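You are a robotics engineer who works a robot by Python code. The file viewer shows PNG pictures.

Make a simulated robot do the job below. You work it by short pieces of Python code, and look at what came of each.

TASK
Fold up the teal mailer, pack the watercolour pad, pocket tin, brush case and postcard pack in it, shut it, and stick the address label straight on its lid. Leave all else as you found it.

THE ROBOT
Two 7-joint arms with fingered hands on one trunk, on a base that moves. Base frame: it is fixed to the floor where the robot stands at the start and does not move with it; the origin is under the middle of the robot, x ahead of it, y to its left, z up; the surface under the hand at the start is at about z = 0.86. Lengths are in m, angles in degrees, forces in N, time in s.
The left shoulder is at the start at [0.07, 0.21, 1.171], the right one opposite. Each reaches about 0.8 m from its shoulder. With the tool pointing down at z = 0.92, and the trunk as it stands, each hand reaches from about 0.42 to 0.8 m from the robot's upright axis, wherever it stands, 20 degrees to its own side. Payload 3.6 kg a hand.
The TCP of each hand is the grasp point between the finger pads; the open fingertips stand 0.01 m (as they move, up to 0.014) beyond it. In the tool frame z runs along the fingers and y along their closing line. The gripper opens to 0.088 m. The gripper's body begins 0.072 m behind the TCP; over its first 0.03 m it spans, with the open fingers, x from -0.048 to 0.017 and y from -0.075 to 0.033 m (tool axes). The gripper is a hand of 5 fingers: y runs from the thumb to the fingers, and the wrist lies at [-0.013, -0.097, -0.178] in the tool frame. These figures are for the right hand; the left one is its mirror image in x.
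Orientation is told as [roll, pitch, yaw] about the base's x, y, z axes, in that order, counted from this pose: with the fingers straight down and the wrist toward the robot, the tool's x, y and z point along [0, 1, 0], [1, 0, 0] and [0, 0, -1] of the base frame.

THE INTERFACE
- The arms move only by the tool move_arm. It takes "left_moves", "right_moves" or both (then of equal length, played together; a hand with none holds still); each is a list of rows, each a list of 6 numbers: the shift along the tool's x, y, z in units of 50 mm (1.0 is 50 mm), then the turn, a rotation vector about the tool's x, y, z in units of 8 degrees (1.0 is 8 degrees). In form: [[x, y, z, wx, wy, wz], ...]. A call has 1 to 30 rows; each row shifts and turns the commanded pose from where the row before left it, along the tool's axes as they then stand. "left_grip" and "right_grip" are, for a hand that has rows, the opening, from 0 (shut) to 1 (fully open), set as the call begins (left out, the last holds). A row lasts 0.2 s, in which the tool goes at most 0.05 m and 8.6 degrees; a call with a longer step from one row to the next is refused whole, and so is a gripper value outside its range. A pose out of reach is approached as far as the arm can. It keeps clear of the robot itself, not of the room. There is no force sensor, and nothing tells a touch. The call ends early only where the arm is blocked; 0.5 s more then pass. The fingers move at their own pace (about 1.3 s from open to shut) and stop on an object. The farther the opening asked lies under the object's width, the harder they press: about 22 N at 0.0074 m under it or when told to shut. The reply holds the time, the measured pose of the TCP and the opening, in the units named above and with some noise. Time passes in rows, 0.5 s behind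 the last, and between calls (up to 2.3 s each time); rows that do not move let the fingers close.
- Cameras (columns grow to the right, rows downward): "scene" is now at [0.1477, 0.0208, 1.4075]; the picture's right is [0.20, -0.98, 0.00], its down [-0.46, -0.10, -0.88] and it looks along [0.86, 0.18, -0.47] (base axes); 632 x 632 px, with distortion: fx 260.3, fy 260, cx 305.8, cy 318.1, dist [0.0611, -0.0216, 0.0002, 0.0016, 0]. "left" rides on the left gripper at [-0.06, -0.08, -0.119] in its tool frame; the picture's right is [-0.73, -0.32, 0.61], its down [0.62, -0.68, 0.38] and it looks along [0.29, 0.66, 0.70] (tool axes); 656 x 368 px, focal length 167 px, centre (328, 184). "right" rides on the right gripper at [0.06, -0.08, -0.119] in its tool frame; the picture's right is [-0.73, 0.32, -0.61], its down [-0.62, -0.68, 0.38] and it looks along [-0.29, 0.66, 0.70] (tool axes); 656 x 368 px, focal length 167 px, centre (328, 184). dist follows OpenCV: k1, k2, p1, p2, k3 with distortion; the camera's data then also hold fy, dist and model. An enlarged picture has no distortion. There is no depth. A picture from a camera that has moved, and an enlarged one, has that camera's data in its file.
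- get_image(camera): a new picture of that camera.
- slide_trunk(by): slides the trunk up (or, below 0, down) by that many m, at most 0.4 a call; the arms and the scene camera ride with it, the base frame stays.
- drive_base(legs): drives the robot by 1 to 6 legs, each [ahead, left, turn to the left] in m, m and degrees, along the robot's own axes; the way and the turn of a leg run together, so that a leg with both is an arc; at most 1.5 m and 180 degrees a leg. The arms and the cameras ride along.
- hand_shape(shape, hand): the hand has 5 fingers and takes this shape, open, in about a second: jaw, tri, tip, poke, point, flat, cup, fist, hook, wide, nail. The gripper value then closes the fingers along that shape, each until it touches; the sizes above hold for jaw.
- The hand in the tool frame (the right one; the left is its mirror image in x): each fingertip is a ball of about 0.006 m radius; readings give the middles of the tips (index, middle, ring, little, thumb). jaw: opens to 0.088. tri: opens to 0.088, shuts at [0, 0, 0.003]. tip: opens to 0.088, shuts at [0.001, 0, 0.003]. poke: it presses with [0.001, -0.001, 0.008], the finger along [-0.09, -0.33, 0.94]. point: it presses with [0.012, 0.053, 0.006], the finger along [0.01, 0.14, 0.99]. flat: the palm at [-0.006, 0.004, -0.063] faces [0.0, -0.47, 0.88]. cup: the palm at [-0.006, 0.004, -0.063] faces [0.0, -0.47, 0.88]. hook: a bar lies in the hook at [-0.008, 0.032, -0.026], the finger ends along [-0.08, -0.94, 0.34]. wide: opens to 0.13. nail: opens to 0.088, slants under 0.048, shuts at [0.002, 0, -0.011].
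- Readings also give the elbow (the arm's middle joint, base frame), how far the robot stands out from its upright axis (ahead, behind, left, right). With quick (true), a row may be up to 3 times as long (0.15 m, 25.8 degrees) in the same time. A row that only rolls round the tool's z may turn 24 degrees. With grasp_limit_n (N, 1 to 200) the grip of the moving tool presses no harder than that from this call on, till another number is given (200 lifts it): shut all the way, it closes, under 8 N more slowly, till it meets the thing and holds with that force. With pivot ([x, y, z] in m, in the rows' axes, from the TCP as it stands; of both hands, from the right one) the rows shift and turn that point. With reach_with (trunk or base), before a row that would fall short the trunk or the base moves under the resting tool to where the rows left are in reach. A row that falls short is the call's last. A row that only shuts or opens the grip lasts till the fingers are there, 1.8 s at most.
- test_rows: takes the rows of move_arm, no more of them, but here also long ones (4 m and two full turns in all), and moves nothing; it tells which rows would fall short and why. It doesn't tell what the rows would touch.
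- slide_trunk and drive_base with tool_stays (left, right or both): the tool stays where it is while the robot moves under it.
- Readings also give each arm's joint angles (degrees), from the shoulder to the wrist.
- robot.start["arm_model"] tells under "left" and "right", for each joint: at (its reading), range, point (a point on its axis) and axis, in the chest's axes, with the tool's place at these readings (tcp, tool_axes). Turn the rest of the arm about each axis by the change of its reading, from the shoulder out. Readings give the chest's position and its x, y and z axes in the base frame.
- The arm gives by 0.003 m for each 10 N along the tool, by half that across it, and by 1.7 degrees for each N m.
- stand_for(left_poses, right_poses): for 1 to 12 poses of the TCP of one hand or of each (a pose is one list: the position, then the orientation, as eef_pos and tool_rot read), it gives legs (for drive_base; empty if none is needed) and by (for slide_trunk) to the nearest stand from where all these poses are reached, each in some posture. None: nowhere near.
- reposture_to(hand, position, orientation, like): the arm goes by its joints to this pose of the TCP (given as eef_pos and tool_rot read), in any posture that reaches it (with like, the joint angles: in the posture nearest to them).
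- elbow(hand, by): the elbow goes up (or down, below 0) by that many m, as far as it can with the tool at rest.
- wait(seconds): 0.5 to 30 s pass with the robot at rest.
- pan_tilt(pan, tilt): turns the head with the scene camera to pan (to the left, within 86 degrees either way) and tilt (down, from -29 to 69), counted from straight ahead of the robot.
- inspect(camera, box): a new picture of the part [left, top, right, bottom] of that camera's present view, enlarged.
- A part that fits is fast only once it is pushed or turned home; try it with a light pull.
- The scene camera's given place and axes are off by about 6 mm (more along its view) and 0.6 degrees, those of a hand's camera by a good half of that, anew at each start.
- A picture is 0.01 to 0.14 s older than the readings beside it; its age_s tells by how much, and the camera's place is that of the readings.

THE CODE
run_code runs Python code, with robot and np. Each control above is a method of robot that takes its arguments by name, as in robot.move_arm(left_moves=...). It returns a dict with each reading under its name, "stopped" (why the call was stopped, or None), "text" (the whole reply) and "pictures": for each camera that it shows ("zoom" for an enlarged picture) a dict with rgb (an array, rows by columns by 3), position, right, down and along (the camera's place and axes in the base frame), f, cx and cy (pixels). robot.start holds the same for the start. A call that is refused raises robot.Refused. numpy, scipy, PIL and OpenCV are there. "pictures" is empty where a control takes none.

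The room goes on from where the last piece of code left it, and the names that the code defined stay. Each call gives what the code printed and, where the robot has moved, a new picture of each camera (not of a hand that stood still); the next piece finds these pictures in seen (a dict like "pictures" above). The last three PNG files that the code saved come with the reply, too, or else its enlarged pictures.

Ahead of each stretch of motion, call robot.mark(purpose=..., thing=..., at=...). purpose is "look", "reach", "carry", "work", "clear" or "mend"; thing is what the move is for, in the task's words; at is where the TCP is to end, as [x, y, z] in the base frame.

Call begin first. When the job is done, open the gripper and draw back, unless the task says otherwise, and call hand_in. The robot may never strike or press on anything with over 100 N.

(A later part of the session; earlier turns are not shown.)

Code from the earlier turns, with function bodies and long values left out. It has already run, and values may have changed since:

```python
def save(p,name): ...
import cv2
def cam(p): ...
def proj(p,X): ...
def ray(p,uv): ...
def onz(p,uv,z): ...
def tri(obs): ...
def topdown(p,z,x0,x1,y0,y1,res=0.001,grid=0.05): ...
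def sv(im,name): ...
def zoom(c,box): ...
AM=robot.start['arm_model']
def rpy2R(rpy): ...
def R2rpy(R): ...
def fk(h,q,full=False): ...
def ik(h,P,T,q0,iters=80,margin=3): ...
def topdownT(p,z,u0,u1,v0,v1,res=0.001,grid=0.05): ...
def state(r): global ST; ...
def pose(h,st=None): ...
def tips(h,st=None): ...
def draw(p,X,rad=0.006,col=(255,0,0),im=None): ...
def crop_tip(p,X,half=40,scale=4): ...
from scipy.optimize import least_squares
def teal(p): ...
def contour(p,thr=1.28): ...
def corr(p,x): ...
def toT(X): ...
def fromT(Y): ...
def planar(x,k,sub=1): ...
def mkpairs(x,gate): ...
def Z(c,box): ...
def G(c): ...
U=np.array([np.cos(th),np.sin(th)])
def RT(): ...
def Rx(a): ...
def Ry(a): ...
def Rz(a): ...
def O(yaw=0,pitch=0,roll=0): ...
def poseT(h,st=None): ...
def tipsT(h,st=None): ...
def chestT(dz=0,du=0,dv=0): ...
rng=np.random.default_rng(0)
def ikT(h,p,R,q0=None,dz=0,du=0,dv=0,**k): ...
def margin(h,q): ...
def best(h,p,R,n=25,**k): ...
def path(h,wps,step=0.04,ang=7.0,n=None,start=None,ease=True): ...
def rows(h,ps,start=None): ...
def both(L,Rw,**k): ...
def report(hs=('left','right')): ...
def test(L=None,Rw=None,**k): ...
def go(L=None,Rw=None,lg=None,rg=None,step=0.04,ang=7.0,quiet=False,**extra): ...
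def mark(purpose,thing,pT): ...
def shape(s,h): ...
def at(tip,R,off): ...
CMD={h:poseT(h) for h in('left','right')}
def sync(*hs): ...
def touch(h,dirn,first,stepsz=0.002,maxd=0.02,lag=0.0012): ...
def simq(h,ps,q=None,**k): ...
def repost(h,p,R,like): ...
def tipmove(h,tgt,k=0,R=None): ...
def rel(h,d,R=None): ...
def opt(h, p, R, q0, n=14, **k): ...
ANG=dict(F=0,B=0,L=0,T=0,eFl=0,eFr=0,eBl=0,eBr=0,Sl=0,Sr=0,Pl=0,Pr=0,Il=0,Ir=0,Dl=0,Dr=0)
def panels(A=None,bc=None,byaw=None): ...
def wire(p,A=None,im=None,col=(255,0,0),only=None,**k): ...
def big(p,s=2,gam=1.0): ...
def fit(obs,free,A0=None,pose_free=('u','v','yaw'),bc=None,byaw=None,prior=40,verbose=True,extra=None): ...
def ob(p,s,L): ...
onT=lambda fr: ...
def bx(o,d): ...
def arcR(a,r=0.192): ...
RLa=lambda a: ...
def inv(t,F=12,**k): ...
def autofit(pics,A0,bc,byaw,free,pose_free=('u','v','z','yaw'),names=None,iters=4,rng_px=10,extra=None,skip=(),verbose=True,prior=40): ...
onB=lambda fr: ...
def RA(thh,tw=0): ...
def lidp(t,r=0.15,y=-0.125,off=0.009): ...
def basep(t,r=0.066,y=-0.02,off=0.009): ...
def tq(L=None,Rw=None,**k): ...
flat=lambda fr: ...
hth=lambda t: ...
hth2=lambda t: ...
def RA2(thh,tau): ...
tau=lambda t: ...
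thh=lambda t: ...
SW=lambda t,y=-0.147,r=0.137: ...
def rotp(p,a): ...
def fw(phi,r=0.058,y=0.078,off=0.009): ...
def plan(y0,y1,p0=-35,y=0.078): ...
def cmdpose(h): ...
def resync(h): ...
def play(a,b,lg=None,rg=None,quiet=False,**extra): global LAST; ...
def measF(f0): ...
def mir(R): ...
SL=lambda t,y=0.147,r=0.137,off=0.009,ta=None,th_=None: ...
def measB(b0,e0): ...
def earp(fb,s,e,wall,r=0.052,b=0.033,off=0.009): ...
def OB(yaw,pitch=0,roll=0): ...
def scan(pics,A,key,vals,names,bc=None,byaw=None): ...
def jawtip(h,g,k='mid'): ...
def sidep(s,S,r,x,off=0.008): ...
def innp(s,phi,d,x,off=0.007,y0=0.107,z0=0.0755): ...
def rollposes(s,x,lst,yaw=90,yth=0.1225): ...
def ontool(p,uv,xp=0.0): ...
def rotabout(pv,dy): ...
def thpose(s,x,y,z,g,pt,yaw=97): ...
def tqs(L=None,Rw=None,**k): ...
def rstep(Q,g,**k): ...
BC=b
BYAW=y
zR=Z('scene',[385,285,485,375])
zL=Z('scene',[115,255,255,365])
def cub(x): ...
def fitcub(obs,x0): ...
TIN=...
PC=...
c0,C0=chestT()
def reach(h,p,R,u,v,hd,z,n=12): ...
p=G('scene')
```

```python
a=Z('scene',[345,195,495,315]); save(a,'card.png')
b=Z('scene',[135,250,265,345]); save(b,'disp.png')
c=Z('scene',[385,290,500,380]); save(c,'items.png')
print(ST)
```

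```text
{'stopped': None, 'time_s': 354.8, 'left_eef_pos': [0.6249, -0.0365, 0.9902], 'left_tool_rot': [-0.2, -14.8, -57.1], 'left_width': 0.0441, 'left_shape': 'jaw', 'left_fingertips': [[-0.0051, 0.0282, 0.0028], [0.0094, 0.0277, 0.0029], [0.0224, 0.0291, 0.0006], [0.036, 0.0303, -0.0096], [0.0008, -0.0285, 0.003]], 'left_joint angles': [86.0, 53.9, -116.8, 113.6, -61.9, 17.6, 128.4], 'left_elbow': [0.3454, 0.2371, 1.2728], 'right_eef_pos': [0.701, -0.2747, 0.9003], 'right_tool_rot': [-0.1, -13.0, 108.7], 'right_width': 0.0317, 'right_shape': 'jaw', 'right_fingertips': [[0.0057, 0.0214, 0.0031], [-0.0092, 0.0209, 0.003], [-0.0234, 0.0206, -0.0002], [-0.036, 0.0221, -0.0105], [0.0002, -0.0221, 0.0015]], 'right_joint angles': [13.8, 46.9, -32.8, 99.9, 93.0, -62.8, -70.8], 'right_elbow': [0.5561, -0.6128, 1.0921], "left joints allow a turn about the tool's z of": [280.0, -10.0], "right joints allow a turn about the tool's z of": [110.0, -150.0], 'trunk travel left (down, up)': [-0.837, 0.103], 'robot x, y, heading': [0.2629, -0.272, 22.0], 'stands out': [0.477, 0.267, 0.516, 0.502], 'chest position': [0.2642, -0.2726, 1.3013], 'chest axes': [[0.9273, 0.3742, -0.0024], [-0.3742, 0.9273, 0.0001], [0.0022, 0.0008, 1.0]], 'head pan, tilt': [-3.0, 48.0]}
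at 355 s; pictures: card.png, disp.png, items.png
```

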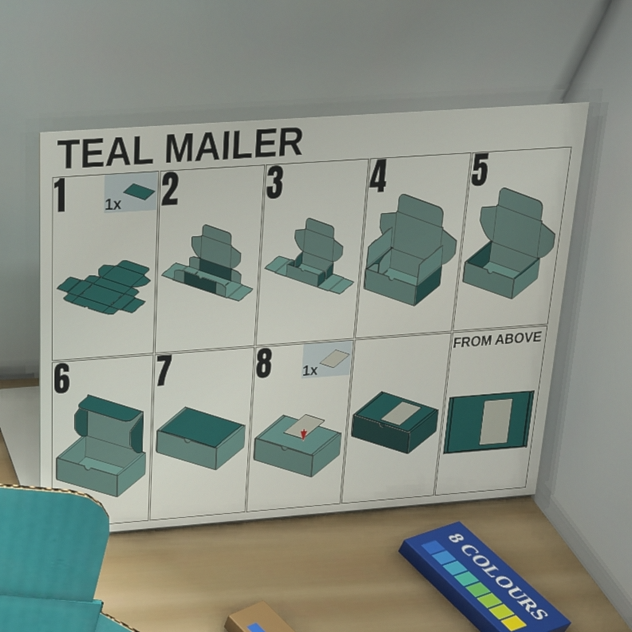

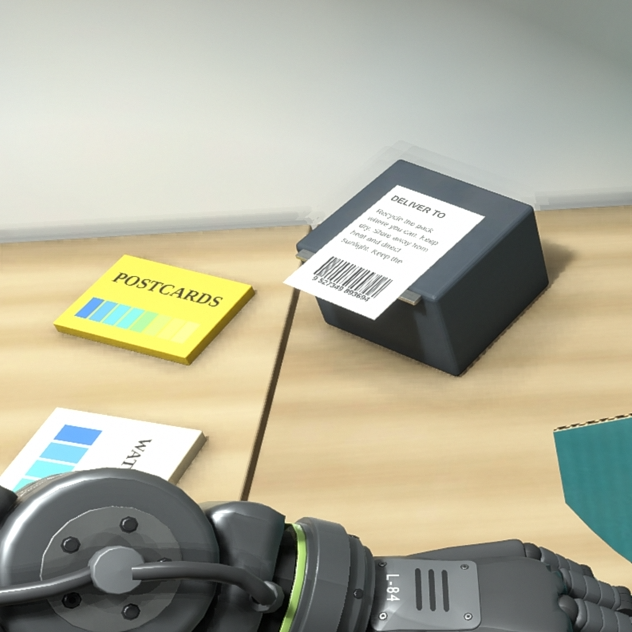

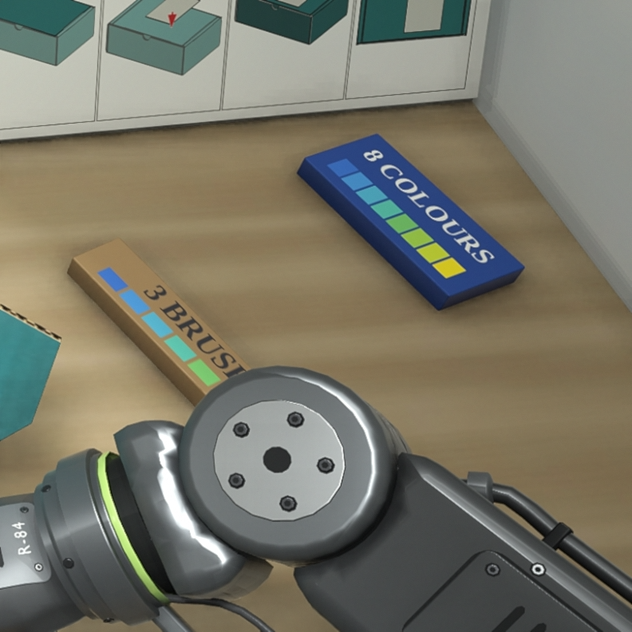

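```python
def OY(by,yaw,pitch=0,roll=0): return O(yaw+by,pitch,roll)
bcN=np.array([0.71,-0.38,0.86]); byN=-15
def bN(d): return bcN+Rz(byN)@np.array(d,float)
for name,(u,v,hd,z) in {'A':(0.21,-0.20,-18,1.2),'A2':(0.21,-0.17,-20,1.17),'B':(0.20,-0.36,0,1.2)}.items():
    print(name)
    if name!='B':
        print(' pad',reach('left',[0.82,0.05,0.868],O(-90),u,v,hd,z))
        print(' PC',reach('left',[0.9895,0.0306,0.868],O(-23.4),u,v,hd,z))
        print(' placeL',reach('left',bN([0,0,0.012]),OY(byN,0),u,v,hd,z),reach('left',bN([0,0,0.12]),OY(byN,0),u,v,hd,z))
        print(' flapL',reach('left',bN([0.085,0.15,0.16]),OY(byN,-90,-35),u,v,hd,z),reach('left',bN([0.0,0.11,0.13]),OY(byN,-70,-35),u,v,hd,z))
        print(' flapR',reach('right',bN([0.085,-0.15,0.16]),OY(byN,90,-35),u,v,hd,z),reach('right',bN([0.0,-0.11,0.13]),OY(byN,70,-35),u,v,hd,z))
        print(' tuckR',reach('right',bN([-0.06,0,0.22]),OY(byN,30,-10),u,v,hd,z),reach('right',bN([-0.07,0,0.10]),OY(byN,30,-50),u,v,hd,z))
    else:
        print(' tin',reach('right',[0.788,-0.94,0.868],O(-73.5),u,v,hd,z))
        print(' brush',reach('right',[0.70,-0.78,0.868],O(-70),u,v,hd,z),reach('right',[0.70,-0.78,0.868],O(110),u,v,hd,z))
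        print(' placeR',reach('right',bN([0,0,0.02]),OY(byN,0),u,v,hd,z),reach('right',bN([0,0,0.12]),OY(byN,0),u,v,hd,z))
p0,R0=CMD['right']; d=Rz(-BYAW)@(p0-BC); print(d)
tq(Rw=[(bN(d),OY(byN,96,-13))])
```

```text
A
 pad (10.64, [57, 64, -68, 61, 120, -70, -88])
 PC (22.87, [71, 15, 83, 25, -40, -56, -59])
 placeL (20.52, [96, 7, -126, 93, 51, -60, 111]) (13.45, [106, 13, -116, 100, 62, -68, 101])
 flapL (11.31, [98, 31, -133, 52, 21, 70, 69]) (37.5, [88, 56, -109, 102, -2, 18, 79])
 flapR None (44.58, [68, 56, -82, 93, -30, 36, 99])
 tuckR (18.81, [125, 34, -121, 125, 59, -43, 78]) (16.42, [-12, -5, -12, 128, -144, 39, 141])
A2
 pad (21.96, [91, 68, -116, 70, -39, 59, 90])
 PC (37.17, [70, 47, -75, 42, 89, -44, -14])
 placeL (13.71, [93, 9, -116, 92, 52, -67, 103]) (13.5, [110, 10, -116, 96, 68, -68, 99])
 flapL (15.5, [87, 38, -97, 56, -13, 66, 88]) (20.27, [30, 30, -19, 105, 84, -61, -37])
 flapR None (40.61, [83, 55, -96, 88, -18, 40, 93])
 tuckR (10.81, [89, 41, -75, 122, 62, -70, 49]) (14.22, [-7, -3, -10, 130, 36, -45, -33])
B
 tin (20.67, [58, 13, 53, 43, 123, 60, -145])
 brush (9.28, [101, 57, -135, 98, -126, 72, -54]) None
 placeR (6.93, [93, 14, -120, 101, 49, -74, 117]) (10.95, [124, 3, -136, 107, -105, 56, -59])
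[-0.0088 -0.111   0.042 ]
  T 6 every row is in reach
at 355 s; pictures: scene
```

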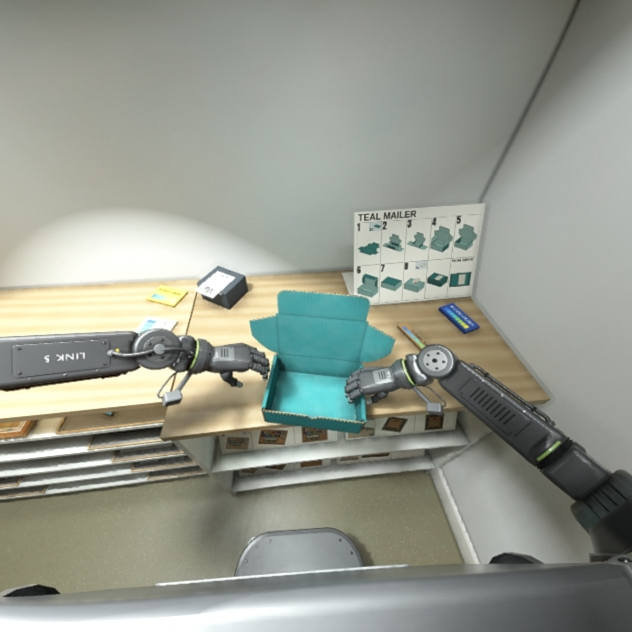

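```python
bcN=np.array([0.69,-0.38,0.86]); byN=-13
tgt=bN(d)
okk=tq(L=[([0.58,0.08,1.0],O(-75,-5))],Rw=[(tgt+[0,0,0.001],OY(byN,96,-13),0.02)])
if okk:
    mark('reach','teal mailer',p0)
    play(None,[CMD['right']],rg=0.0,grasp_limit_n=10)
    mark('carry','teal mailer',tgt)
    go(L=[([0.58,0.08,1.0],O(-75,-5))],Rw=[(tgt+[0,0,0.001],OY(byN,96,-13),0.015)])
```

```text
T 11 every row is in reach
NOTE ["right joints allow a turn about the tool's z of: [110.0, -150.0]"]
right p [ 0.5219 -0.5425  0.9001] err mm [-0.3  0.  -1.9] rot [-0.  -0.1  0.2] w 0.0052 q [14, 47, -33, 100, 93, -63, -71] elb [ 0.25 -0.79  1.09]
NOTE ["left joints allow a turn about the tool's z of: [20.0, -50.0]", "right joints allow a turn about the tool's z of: [110.0, -40.0]"]
left p [0.5765 0.0782 0.9968] err mm [-3.5 -1.8 -3.2] rot [0.1 0.  0.7] w 0.0441 q [77, 81, -101, 76, -40, 65, 82] elb [0.29 0.15 1.28]
right p [ 0.6563 -0.4861  0.9021] err mm [-0.1  0.1 -0.9] rot [-0.1 -0.1  0.4] w 0.0051 q [37, 25, -39, 67, 88, -69, -75] elb [ 0.37 -0.7   1.09]
at 361 s; pictures: scene, right, left
```

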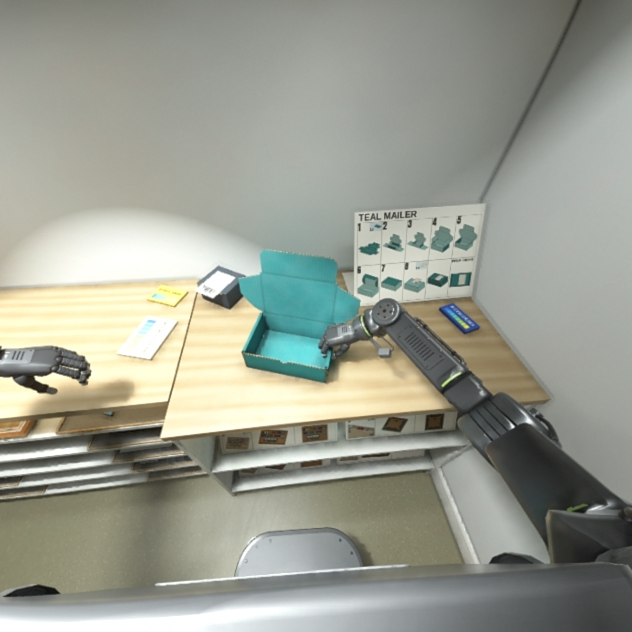

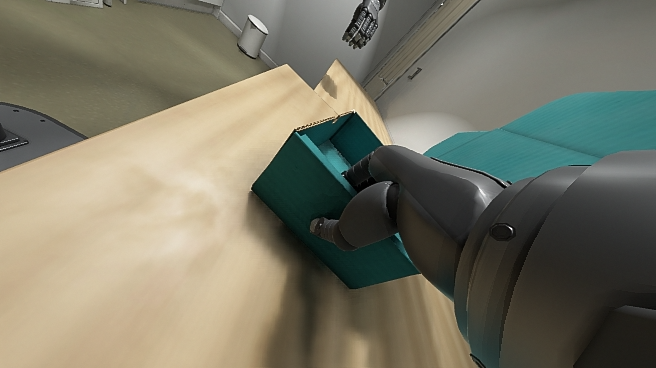

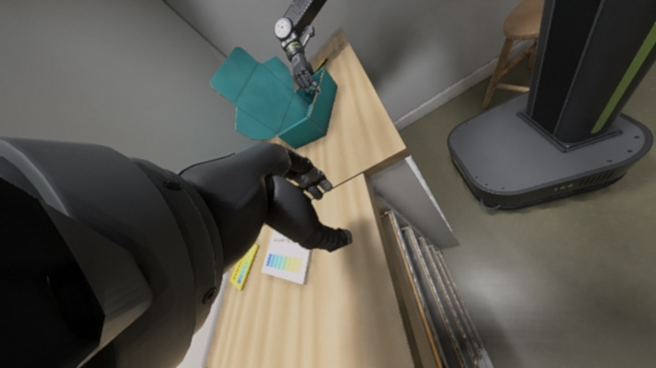

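```python
zb=Z('scene',[230,240,370,390]); pr=G('right'); pl=G('left')
A_,b_,y_=autofit([zb,pr,pl],ANG,bcN,-16,['F','B','L','T','Dl','Dr'],rng_px=16,iters=6)
sv(wire(zb,A_,bc=b_,byaw=y_),'a.png')
zp=Z('scene',[100,270,205,375]); save(zp,'b.png')
zl=Z('left',[215,205,335,305]); save(zl,'c.png'); print(zp['rgb'].shape,zl['rgb'].shape)
```

```text
{'F': 86.7, 'B': 89.2, 'L': -5.5, 'T': -1.4, 'Dl': -2.2, 'Dr': 9.5} [ 0.7008 -0.3871  0.8604] -18.02 n 636 med 1.26
(632, 632, 3) (368, 656, 3)
at 361 s; pictures: a.png, b.png, c.png
```

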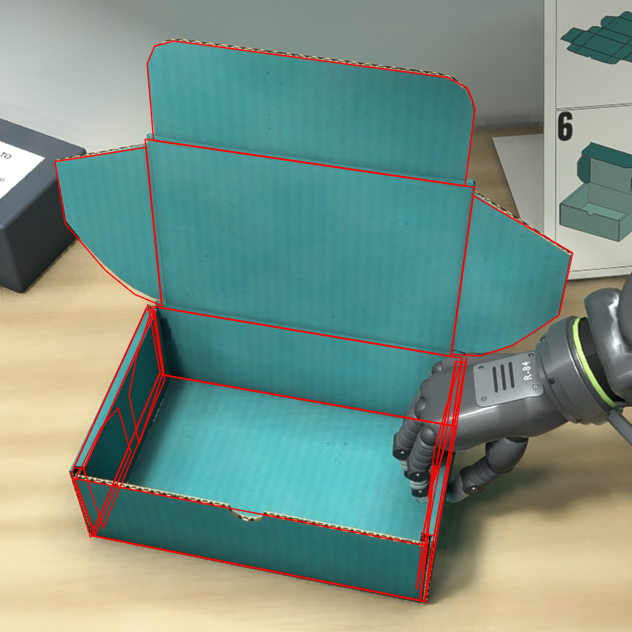

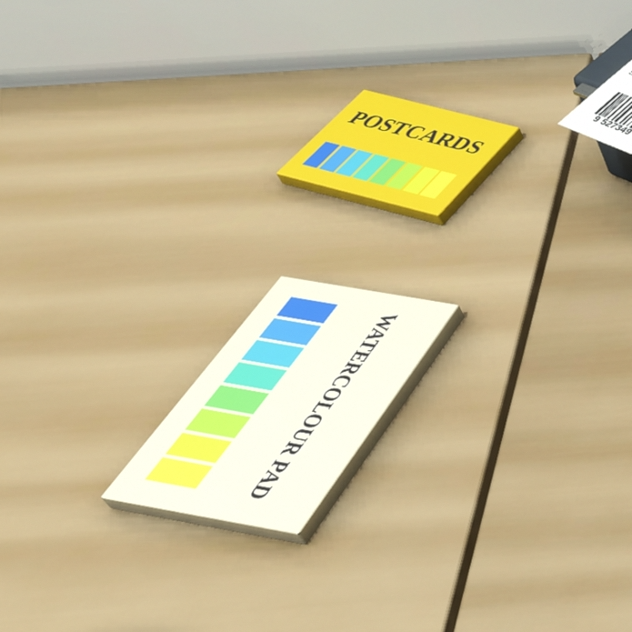

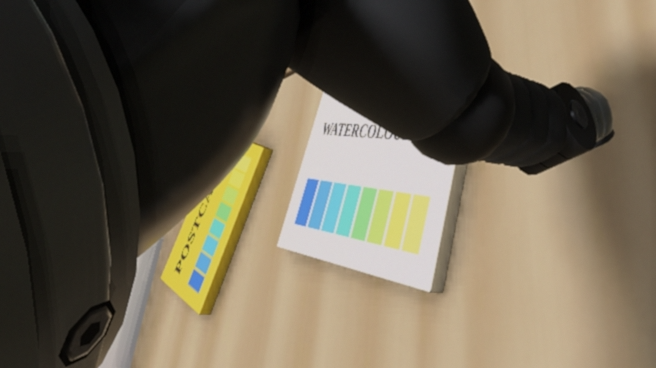

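```python
ANG.update(A_); BC=b_.copy(); BYAW=y_
obsPad=[(zp,{'A':(282,277),'B':(462,305),'C':(302,535),'D':(102,498),'C0':(304,544),'D0':(105,507)}),(zl,{'A':(277,245),'D':(431,290),'D0':(443,292)})]
PAD=fitcub(obsPad,[0.82,0.05,-7,0.15,0.1,0.01]); fitcub(obsPad[:1],PAD)
obsPC=[(zp,{'A':(364,90),'B':(522,128),'C':(441,217),'D':(277,173),'C0':(442,224),'D0':(279,182)}),(zl,{'A':(161,279),'D':(198,313),'D0':(210,314),'C0':(272,149)})]
PC2=fitcub(obsPC,PC); fitcub(obsPC[:1],PC)
from PIL import Image
def crop(p,box,s): 
    im=np.ascontiguousarray(p['rgb']).astype(np.uint8)[box[1]:box[3],box[0]:box[2]]; return cv2.resize(im,None,fx=s,fy=s,interpolation=cv2.INTER_CUBIC)
sv(crop(zp,[260,70,540,240],4),'a.png'); sv(crop(zp,[80,440,340,570],4),'b.png')
```

```text
[  0.8037   0.0399 -17.3762   0.1479   0.1053   0.0088] rms mm 1.27
[  0.8059   0.0419 -17.0645   0.1494   0.1064   0.0053] rms mm 0.7
[  0.9879   0.0299 -23.7654   0.0771   0.1101   0.0075] rms mm 1.05
[  0.9891   0.0309 -23.6041   0.0783   0.1112   0.0054] rms mm 0.55
at 361 s; pictures: a.png, b.png
```

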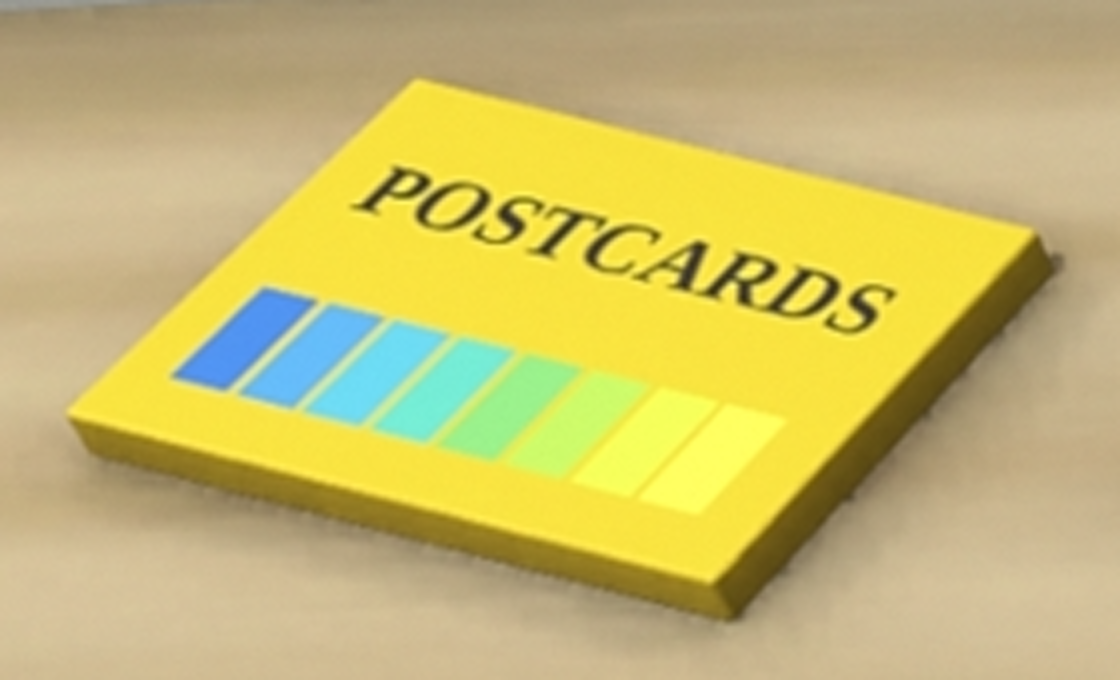

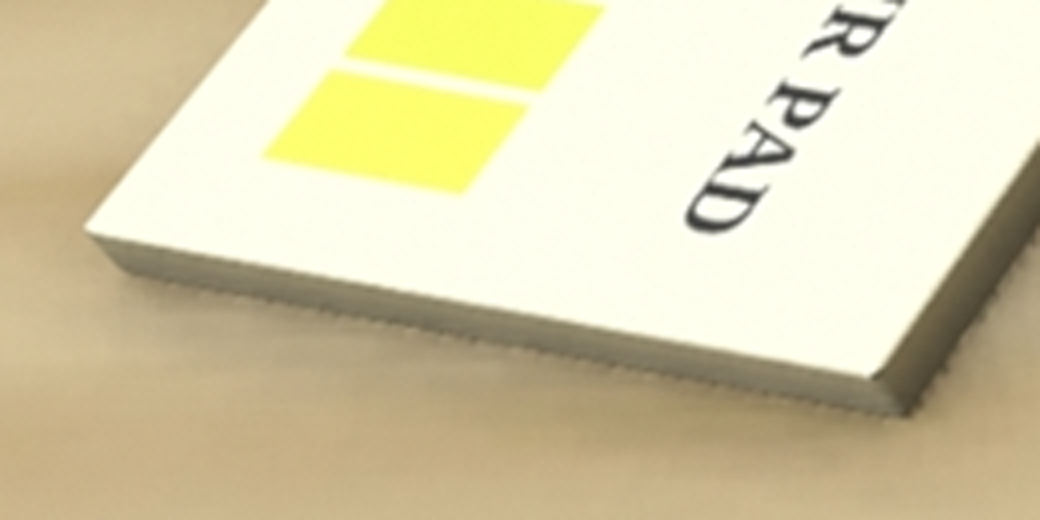

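```python
obsPad=[(zp,{'A':(282,277),'B':(460,304.5),'C':(298.6,534),'D':(101.4,497.2),'C0':(306,543.5),'D0':(111.6,508.3)}),(zl,{'A':(277,245),'D':(431,290),'D0':(443,292)})]
PAD=fitcub(obsPad,[0.82,0.05,-7,0.15,0.1,0.01]); fitcub(obsPad[:1],PAD)
obsPC=[(zp,{'A':(364,89.2),'B':(518.7,127.2),'B0':(523.4,136),'C':(438.4,215.4),'D':(276.4,172.9),'C0':(443.4,224.2),'D0':(282.7,182.7)}),(zl,{'A':(161,279),'D':(198,313),'D0':(210,314),'C0':(272,149)})]
PC=fitcub(obsPC,PC); fitcub(obsPC[:1],PC)
byN=BYAW; bcN=BC.copy()
for (u,v,hd,z) in [(0.21,-0.20,-18,1.2),(0.21,-0.15,-25,1.2),(0.21,-0.10,-30,1.2),(0.20,-0.10,-30,1.25),(0.21,-0.05,-35,1.25),(0.2,-0.15,-25,1.28)]:
    print((u,v,hd,z))
    print(' pad',reach('left',[PAD[0],PAD[1],0.872],O(PAD[2]-90),u,v,hd,z),reach('left',[PAD[0],PAD[1],0.872],O(PAD[2]+90),u,v,hd,z))
    print(' PC',reach('left',[PC[0],PC[1],0.868],O(PC[2]),u,v,hd,z))
    print(' placeL',reach('left',bN([0,0,0.012]),OY(byN,0),u,v,hd,z),reach('left',bN([0,0,0.12]),OY(byN,0),u,v,hd,z))
```

```text
[  0.8036   0.0399 -17.2738   0.1472   0.1043   0.0095] rms mm 0.64
[  0.8039   0.0403 -17.111    0.1477   0.1044   0.0086] rms mm 0.38
[  0.9878   0.0301 -23.5778   0.0768   0.1091   0.0081] rms mm 0.59
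[  0.9878   0.0302 -23.4676   0.0774   0.1091   0.0076] rms mm 0.16
(0.21, -0.2, -18, 1.2)
 pad (11.85, [90, 59, -126, 59, -30, 69, 68]) (4.01, [104, 49, -141, 94, -110, 77, -39])
 PC (25.0, [62, 36, -42, 27, 71, -49, -30])
 placeL (11.14, [83, 13, -110, 94, 42, -70, 98]) (13.59, [121, 2, -133, 101, -108, 49, -72])
(0.21, -0.15, -25, 1.2)
 pad (15.95, [84, 70, -112, 71, -41, 65, 78]) (3.12, [-63, 143, 13, 98, 85, -61, 152])
 PC (40.81, [63, 53, -71, 48, 86, -40, -9])
 placeL (8.72, [82, 14, -108, 91, 43, -72, 99]) (14.53, [107, 12, -118, 97, -115, 66, -78])
(0.21, -0.1, -30, 1.2)
 pad (22.61, [91, 74, -121, 78, -40, 58, 82]) (3.4, [-62, 144, 13, 100, 88, -63, 156])
 PC (42.27, [62, 59, -73, 56, 80, -39, 5])
 placeL (10.45, [84, 11, -110, 84, 47, -71, 101]) (13.16, [106, 10, -118, 91, 66, -68, 101])
(0.2, -0.1, -30, 1.25)
 pad (24.4, [79, 68, -117, 68, -34, 57, 74]) (6.71, [95, -16, 138, 92, -155, -22, 84])
 PC (39.7, [56, 50, -66, 42, 83, -36, -8])
 placeL (21.51, [85, 5, -123, 76, 50, -59, 107]) (13.56, [97, 11, -116, 87, 59, -67, 101])
(0.21, -0.05, -35, 1.25)
 pad (26.6, [59, 74, -88, 77, 132, -54, -93]) (3.46, [97, -16, 141, 95, -161, -22, 93])
 PC (50.72, [60, 58, -82, 55, 79, -30, 13])
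 placeL (7.87, [67, 9, -94, 70, 33, -73, 91]) (14.58, [98, 7, -119, 81, 63, -66, 103])
(0.2, -0.15, -25, 1.28)
 pad (18.94, [73, 59, -116, 54, -29, 62, 65]) (7.2, [92, 47, -140, 86, 69, -71, 149])
 PC None
 placeL (16.75, [73, 11, -111, 79, 36, -64, 100]) (13.98, [92, 12, -116, 91, -128, 67, -78])
at 361 s; pictures: none, as the robot has not moved
```

```python
ps=G('scene'); pl=G('left')
zl2=Z('left',[360,60,656,300])
ims=[]
for z in (0.15,0.22):
    ims.append(np.hstack([topdownT(ps,z,-0.25,0.7,-0.7,0.05,0.002,0.1),topdownT(pl,z,-0.25,0.7,-0.7,0.05,0.002,0.1)]))
sv(np.vstack(ims),'a.png')
sv(np.hstack([topdownT(ps,0.0,0.0,0.9,-0.6,0.5,0.002,0.1),topdownT(pl,0.0,0.0,0.9,-0.6,0.5,0.002,0.1)]),'b.png')
save(zl2,'c.png')
```

```text
at 361 s; pictures: a.png, b.png, c.png
```

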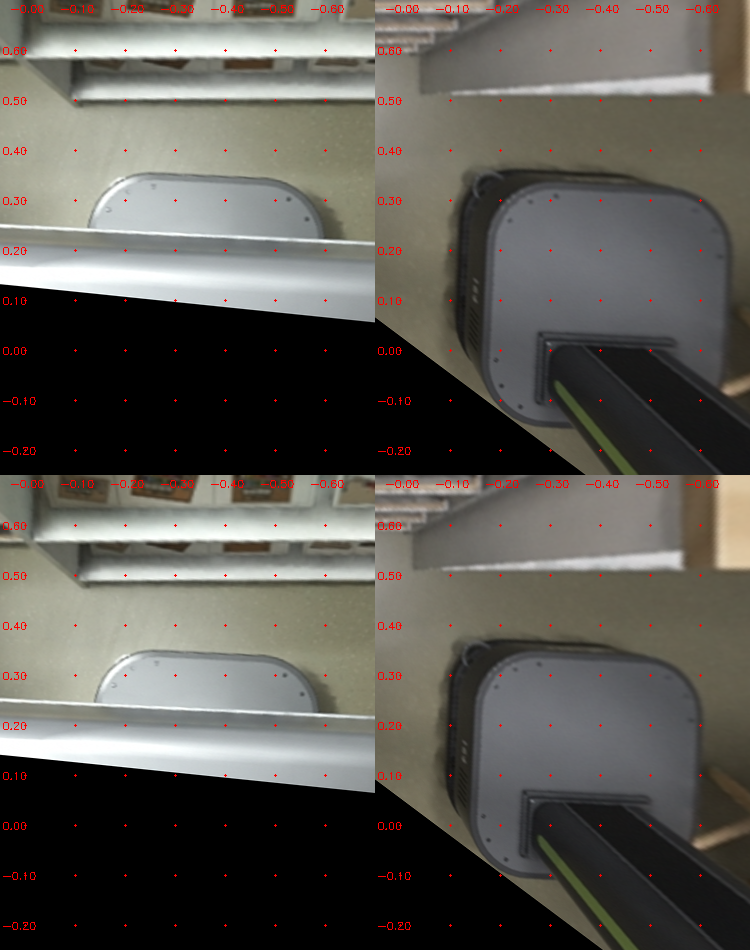

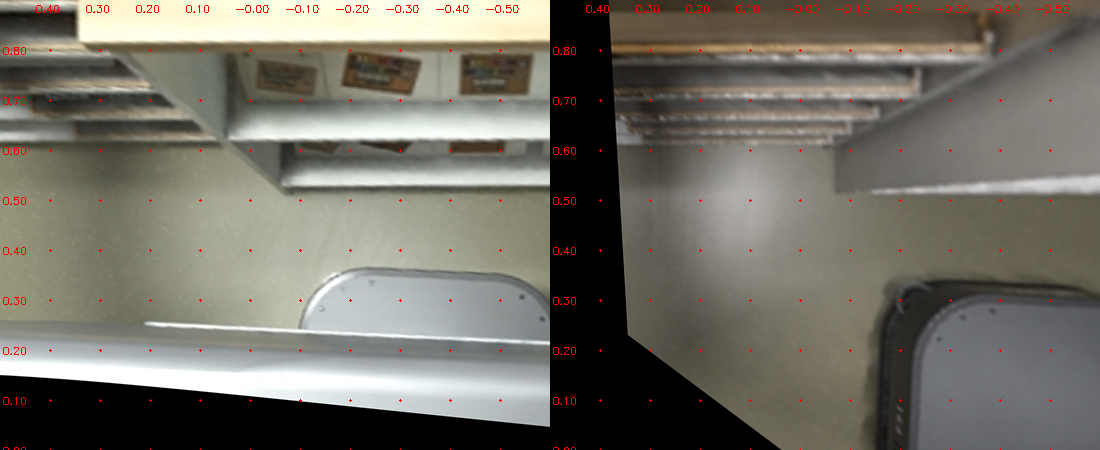

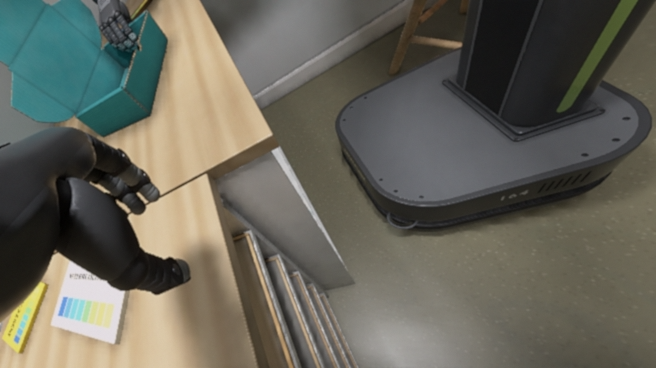

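```python
p0,R0=CMD['right']
rdyR=np.array([0.52,-0.64,1.04])
W=[(p0+[0,0,0.002],R0,0.001),(p0+[-0.005,-0.01,0.075],R0,0.03),(rdyR,O(15,-15))]
if tq(Rw=W):
    mark('clear','teal mailer',rdyR)
    go(Rw=W,rg=0.45,grasp_limit_n=200)
```

```text
T 16 every row is in reach
NOTE ["right joints allow a turn about the tool's z of: [20.0, -30.0]"]
right p [ 0.5219 -0.6409  1.0394] err mm [ 1.9 -0.9 -0.6] rot [-0.   0.1  0.1] w 0.0381 q [-26, 67, 8, 139, 36, -47, 33] elb [ 0.14 -0.85  1.18]
at 366 s; pictures: scene, right
```

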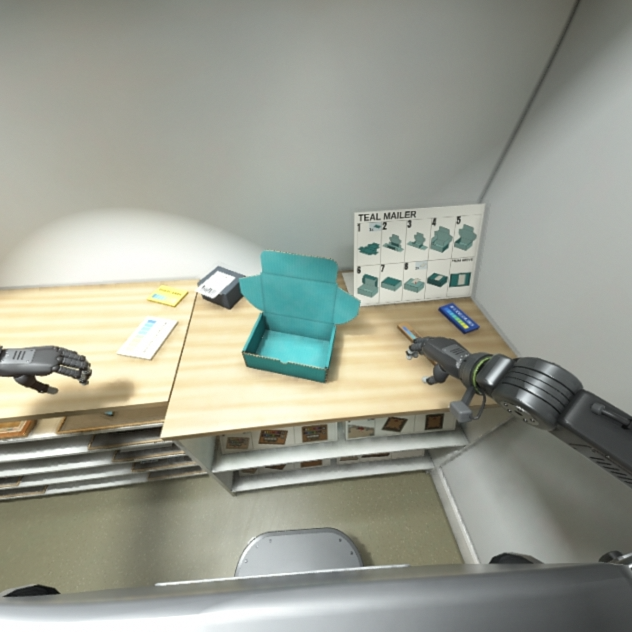

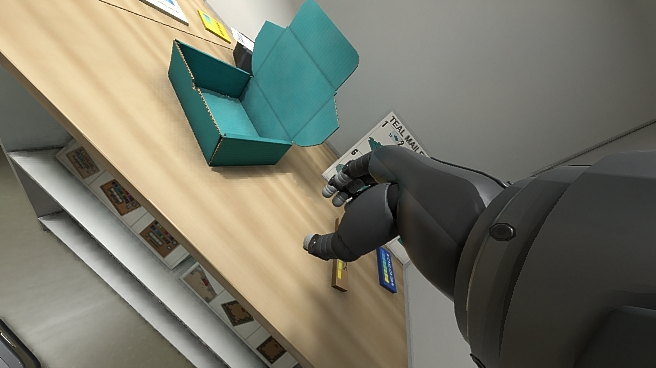

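```python
def baseT():
    x,y,h=ST['robot x, y, heading']; p=RT().T@np.array([x,y,0]); return p[0],p[1],h-np.degrees(np.arctan2(U[1],U[0]))
def leg(u,v,hd):
    u0,v0,h0=baseT(); d=(Rz(-h0)@np.array([u-u0,v-v0,0]))[:2]; t=np.radians(hd-h0)
    Vm=np.eye(2) if abs(t)<1e-4 else np.array([[np.sin(t),-(1-np.cos(t))],[1-np.cos(t),np.sin(t)]])/t
    a=np.linalg.solve(Vm,d); return [float(a[0]),float(a[1]),float(hd-h0)]
def drive(u,v,hd,**k):
    L=leg(u,v,hd); print('leg',np.round(L,3)); r=robot.drive_base(legs=[L],**k); state(r); print(r['stopped'],np.round(baseT(),3),ST['chest position'])
    sync()
old=dict(ps=G('scene'),pr=G('right'),zd=Z('scene',[180,245,285,350]),zb=Z('scene',[230,240,370,390]),zr=Z('right',[290,190,430,310]),zp=zp)
print(baseT(),leg(0.20,-0.12,-28))
```

```text
(np.float64(0.12518695579788233), np.float64(-0.35697147798957146), np.float64(-2.6999999999999993)) [0.009491314182525903, 0.25035102205729337, -25.3]
at 366 s; pictures: 737_zoom.png, 738_zoom.png, 739_zoom.png
```

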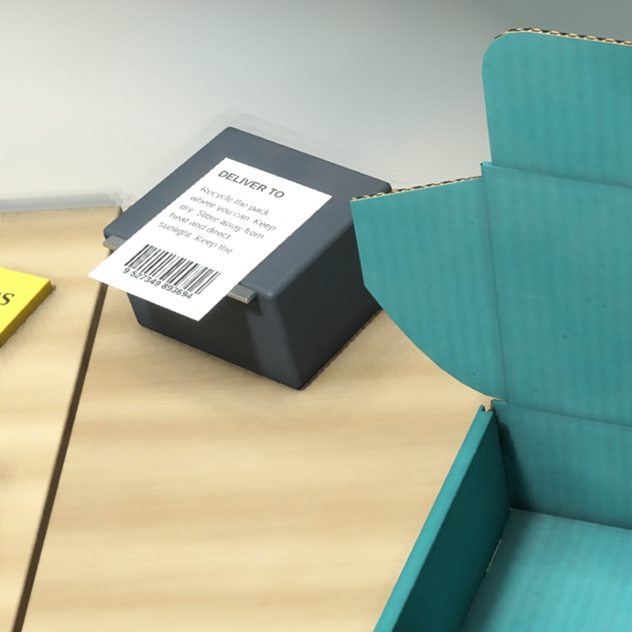

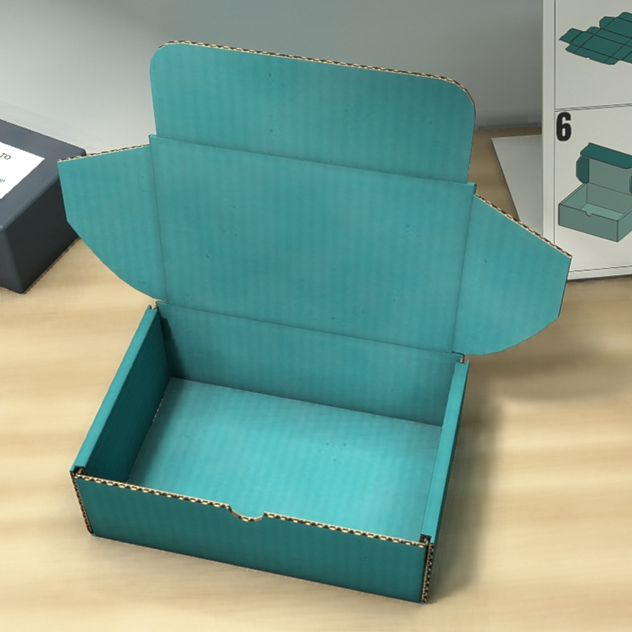

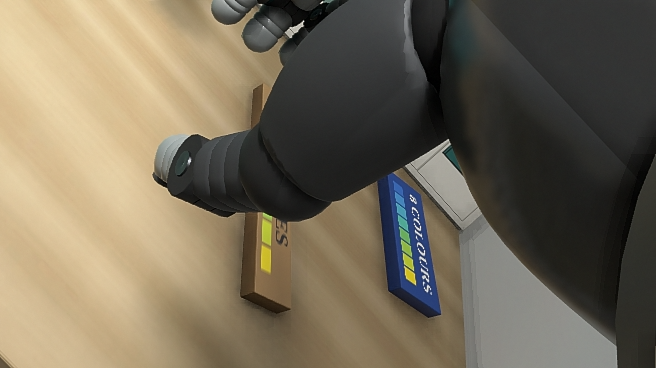

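```python
mark('reach','watercolour pad',[PAD[0],PAD[1],0.95])
drive(0.20,-0.12,-28)
shape('wide','left')
report()
```

```text
leg [  0.009   0.25  -25.3  ]
None [  0.198  -0.122 -28.2  ] [0.2329, -0.0266, 1.301]
left wide [[-0.0054, 0.0693, -0.0121], [0.008, 0.0683, -0.0087], [0.0228, 0.0661, -0.0102], [0.0376, 0.0607, -0.0274], [0.0009, -0.0694, -0.0112]] 0.1276
left p [0.7945 0.0753 0.9977] err mm [-0.6 -1.6  0.4] rot [ 0.1 -0.   0. ] w 0.1276 q [77, 81, -101, 76, -40, 65, 82] elb [0.56 0.26 1.28]
right p [ 0.433  -0.5495  1.0391] err mm [-0.9 -2.4 -0.8] rot [0. 0. 0.] w 0.0381 q [-26, 67, 8, 139, 36, -47, 33] elb [ 0.   -0.58  1.18]
at 369 s; pictures: scene, right, left
```

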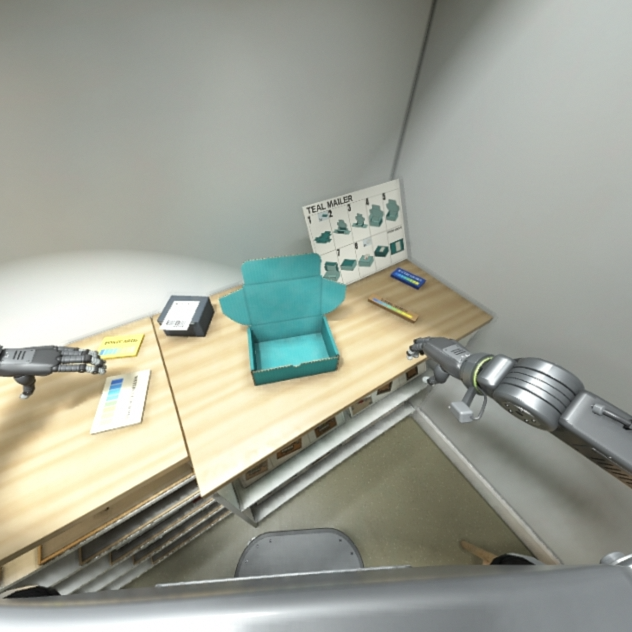

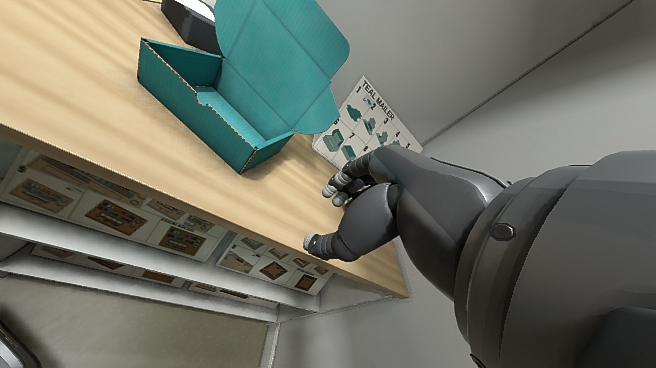

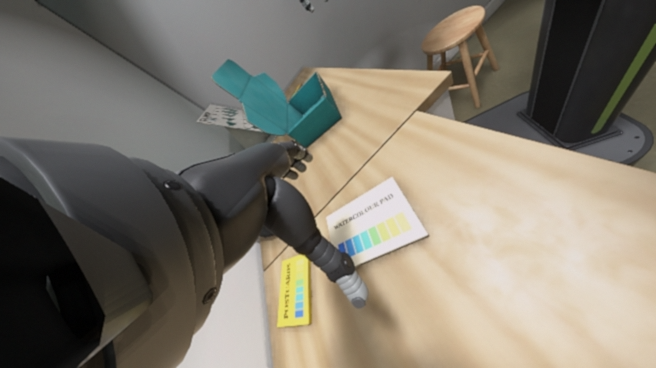

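```python
def cubwire(p,x,im=None,col=(255,0,0)):
    im=np.ascontiguousarray(p['rgb']).astype(np.uint8).copy() if im is None else im
    P=cub(x)
    for a,b in [('A','B'),('B','C'),('C','D'),('D','A'),('A','A0'),('B','B0'),('C','C0'),('D','D0')]:
        uv=proj(p,np.array([P[a],P[b]])@RT().T); cv2.line(im,tuple((uv[0]*16).astype(int)),tuple((uv[1]*16).astype(int)),col,1,cv2.LINE_AA,4)
    return im
zp2=Z('scene',[70,325,185,440]); zl2=Z('left',[250,165,450,335]); zbr=Z('scene',[345,245,450,350])
sv(cubwire(zp2,PC,cubwire(zp2,PAD)),'a.png'); sv(cubwire(zl2,PC,cubwire(zl2,PAD)),'b.png'); sv(big({'rgb':cubwire(zbr,TIN)},2,1.0),'c.png')
```

```text
at 369 s; pictures: a.png, b.png, c.png
```

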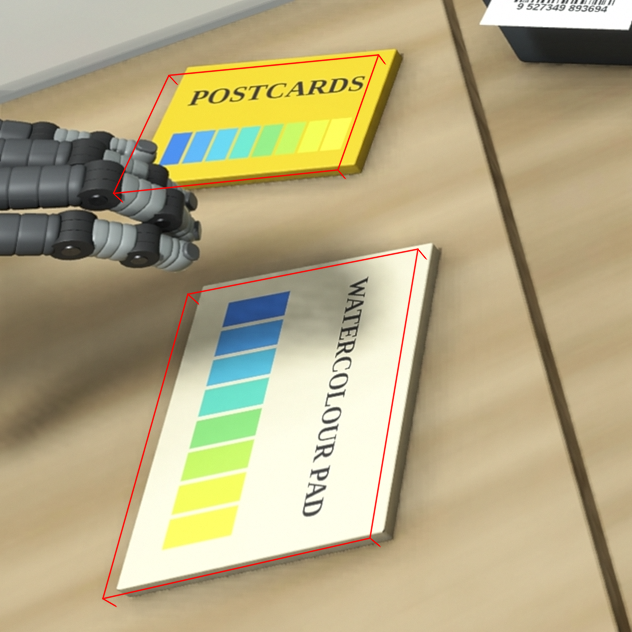

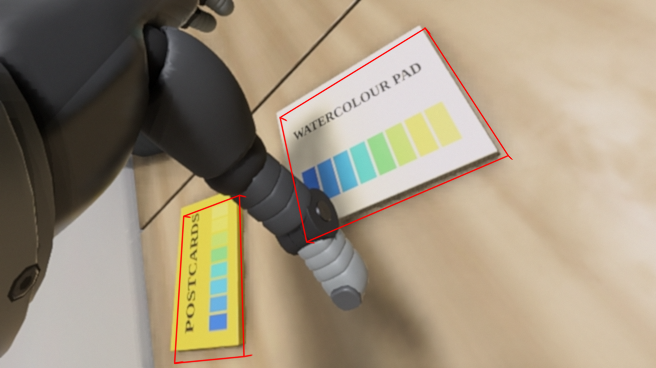

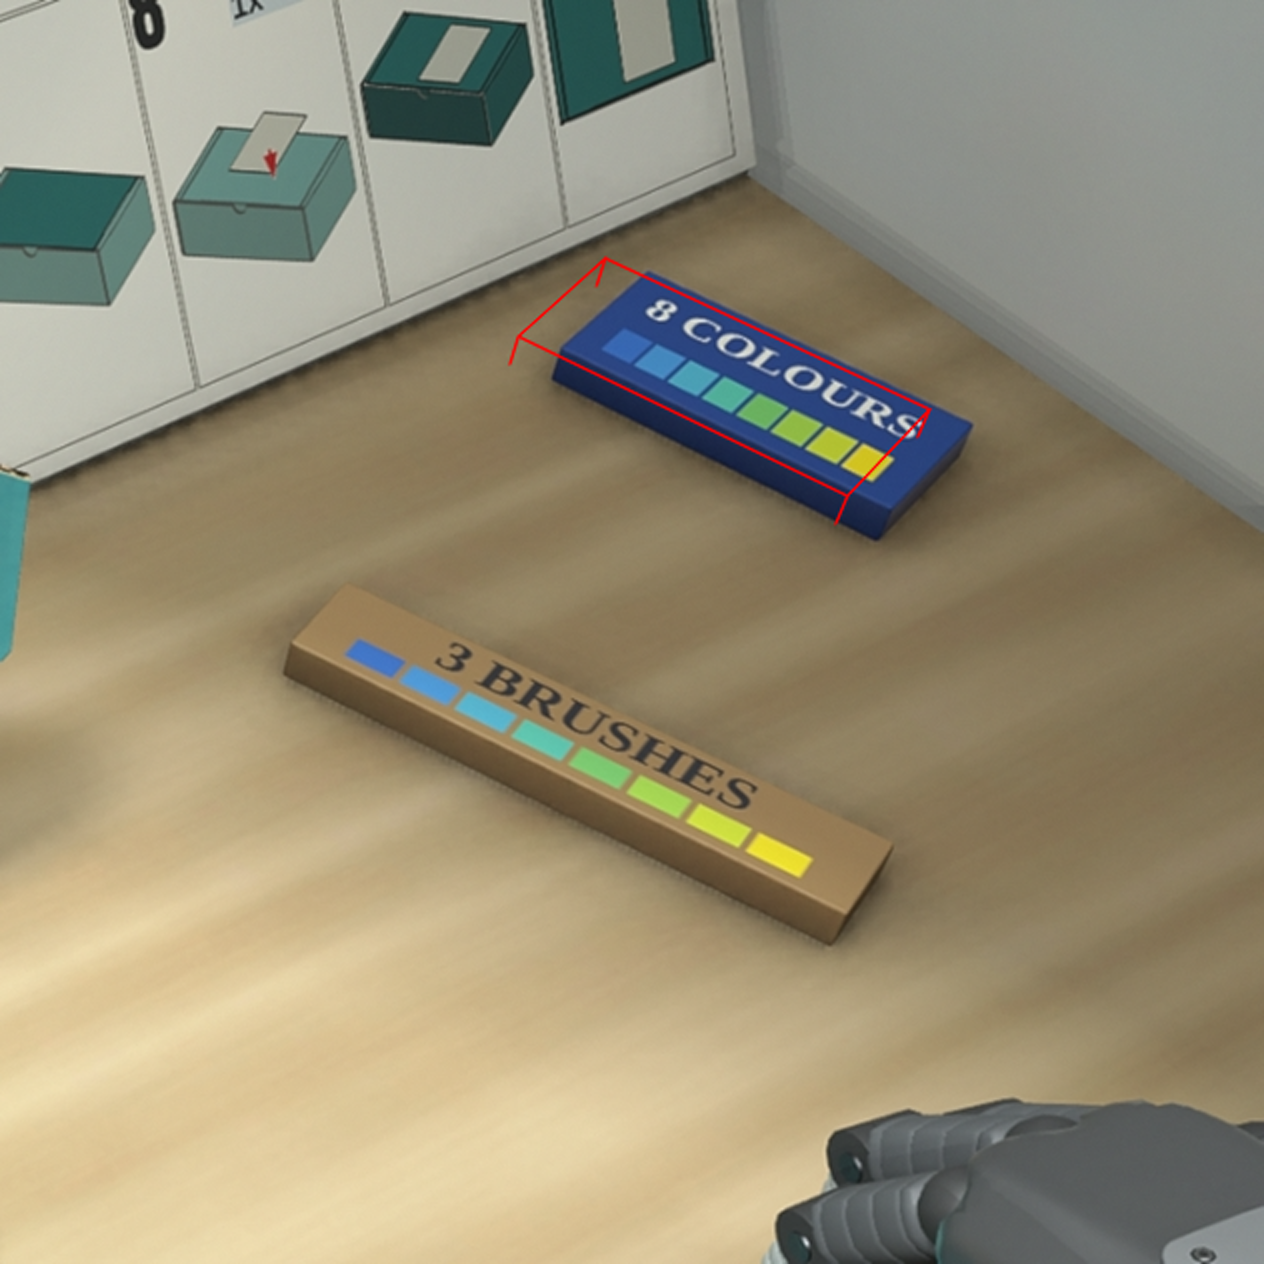

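```python
OLD=dict(PAD=PAD.copy(),PC=PC.copy(),TIN=np.array(TIN),BC=BC.copy(),BYAW=BYAW)
o=[(zp2,{'A':(203,286),'B':(433,243),'C':(386,533),'D':(116,590),'C0':(393,539),'D0':(127,597)}),(zl2,{'B':(277,114),'C':(420,26),'D':(497,152),'D0':(500,158)})]
PAD=fitcub(o,PAD); fitcub(o[:1],PAD)
o=[(zp2,{'A':(188,67),'B':(397,49),'C':(355,166),'C0':(360,173)}),(zl2,{'A':(171,350),'D':(239,346),'D0':(244,346),'B':(181,208)})]
PC=fitcub(o,PC)
h2=lambda d:{k:(v[0]/2-.25,v[1]/2-.25) for k,v in d.items()}
BR=fitcub([(zbr,h2({'A':(291,643),'B':(348,584),'C':(894,845),'D':(845,912),'A0':(284,674),'D0':(831,944)}))],[0.7,-0.78,20,0.18,0.033,0.012])
TIN=fitcub([(zbr,h2({'A':(560,350),'B':(648,272),'C':(973,424),'D':(889,509),'A0':(552,380),'D0':(877,540)}))],TIN)
zb=Z('scene',[212,245,357,390]); pr=G('right'); pl=G('left'); zr=Z('right',[120,0,360,190])
A_,b_,y_=autofit([zb,zr,pl],ANG,BC+[-0.005,-0.01,0],BYAW-1,['F','B','L','T','Dl','Dr'],rng_px=16,iters=6)
autofit([zb],A_,b_,y_,['F','B','L','T','Dl','Dr'],pose_free=('u','v','yaw'),rng_px=6,iters=4)
sv(wire(zb,A_,bc=b_,byaw=y_),'a.png'); sv(wire(zr,A_,bc=b_,byaw=y_),'b.png')
```

```text
[  0.8053   0.0342 -17.8772   0.148    0.1057   0.0075] rms mm 0.73
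[  0.8048   0.0341 -17.8324   0.1483   0.1058   0.0078] rms mm 0.31
[  0.9894   0.0217 -25.0048   0.0776   0.1103   0.0068] rms mm 0.75
[ 0.6882 -0.7836 20.4493  0.1692  0.0329  0.0126] rms mm 0.29
[ 0.7754 -0.9459 16.1196  0.1139  0.0562  0.0122] rms mm 0.23
{'F': 85.3, 'B': 91.3, 'L': -7.0, 'T': 2.0, 'Dl': 0.8, 'Dr': 12.7} [ 0.7015 -0.3949  0.861 ] -19.41 n 677 med 1.37
{'F': 88.9, 'B': 85.8, 'L': -0.5, 'T': -0.3, 'Dl': 0.5, 'Dr': 14.1} [ 0.6951 -0.393   0.861 ] -19.42 n 221 med 0.42
at 369 s; pictures: a.png, b.png
```

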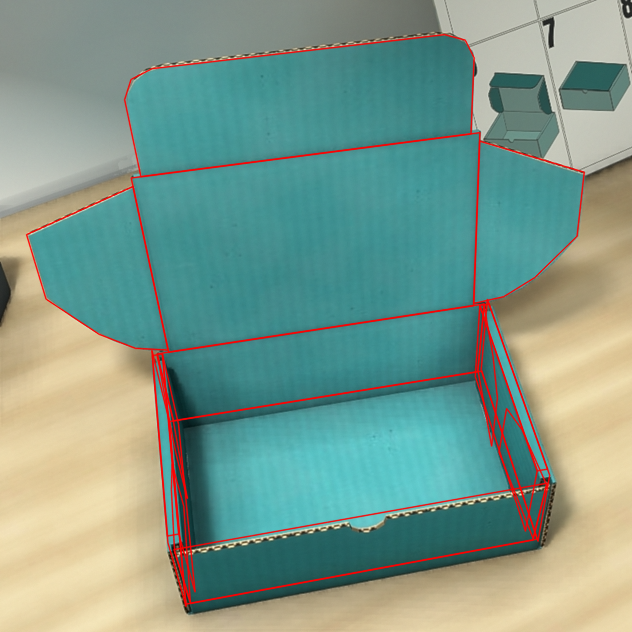

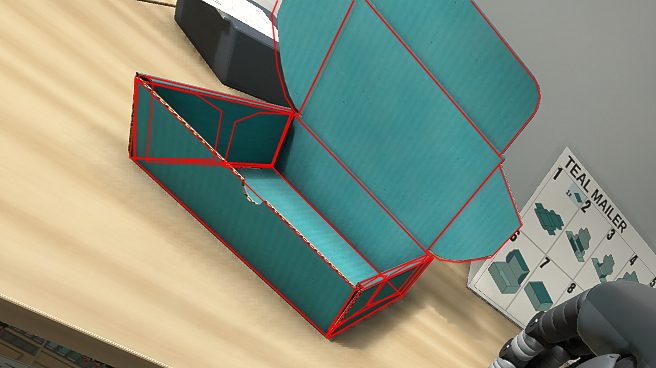

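```python
A0=dict(ANG); A0.update(F=89,B=86,L=-0.5,T=0,Dl=1,Dr=13)
for p_ in (zb,zr,pl): autofit([p_],A0,np.array([0.697,-0.393,0.860]),-19.4,['L','T','Dl','Dr'],pose_free=('u','v','yaw'),rng_px=8,iters=5)
ANG.update(A0); BC=np.array([0.696,-0.393,0.860]); BYAW=-19.4
sync()
Rp=O(PAD[2]-90); pp=np.array([PAD[0],PAD[1],0.858])-Rp@[0.003,0,0]
Wpick=[(pp+[0,0,0.04],Rp),(pp+[0,0,0.004],Rp)]
Wcar=[(pp+[-0.005,-0.005,0.06],Rp),(bx(BC,[-0.04,0.22,0.125]),OB(-45)),(bx(BC,[-0.01,0.04,0.125]),OB(-5)),(bx(BC,[0,0,0.10]),OB(0)),(bx(BC,[0,0,0.01]),OB(0))]
tq(L=Wpick); ok,r=tqs(L=Wpick+Wcar); print(r['text'])
```

```text
{'L': -1.0, 'T': -0.4, 'Dl': 0.2, 'Dr': 13.6} [ 0.6957 -0.393   0.86  ] -19.49 n 208 med 0.31
{'L': -4.0, 'T': 6.4, 'Dl': 4.6, 'Dr': 10.2} [ 0.7028 -0.3939  0.86  ] -19.46 n 206 med 0.6
{'L': -0.3, 'T': -3.5, 'Dl': -2.2, 'Dr': 22.7} [ 0.6983 -0.3962  0.86  ] -16.97 n 305 med 1.9
  T 5 every row is in reach
left hand would fall short: row 13, 14, 15, 16, 17, 18 (row 13: joint 6, 7 at its end (1 is at the shoulder); short by 0.011 m and 3.0 degrees; another posture of the arm reaches the last pose; with reach_with the robot looks for a place from which the rows are in reach)
left fingertips at the last pose, as now bent (base frame): [[0.865, -0.063, 0.882], [0.863, -0.05, 0.879], [0.86, -0.036, 0.88], [0.853, -0.021, 0.897], [0.726, -0.07, 0.881]]
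at 369 s; pictures: scene
```

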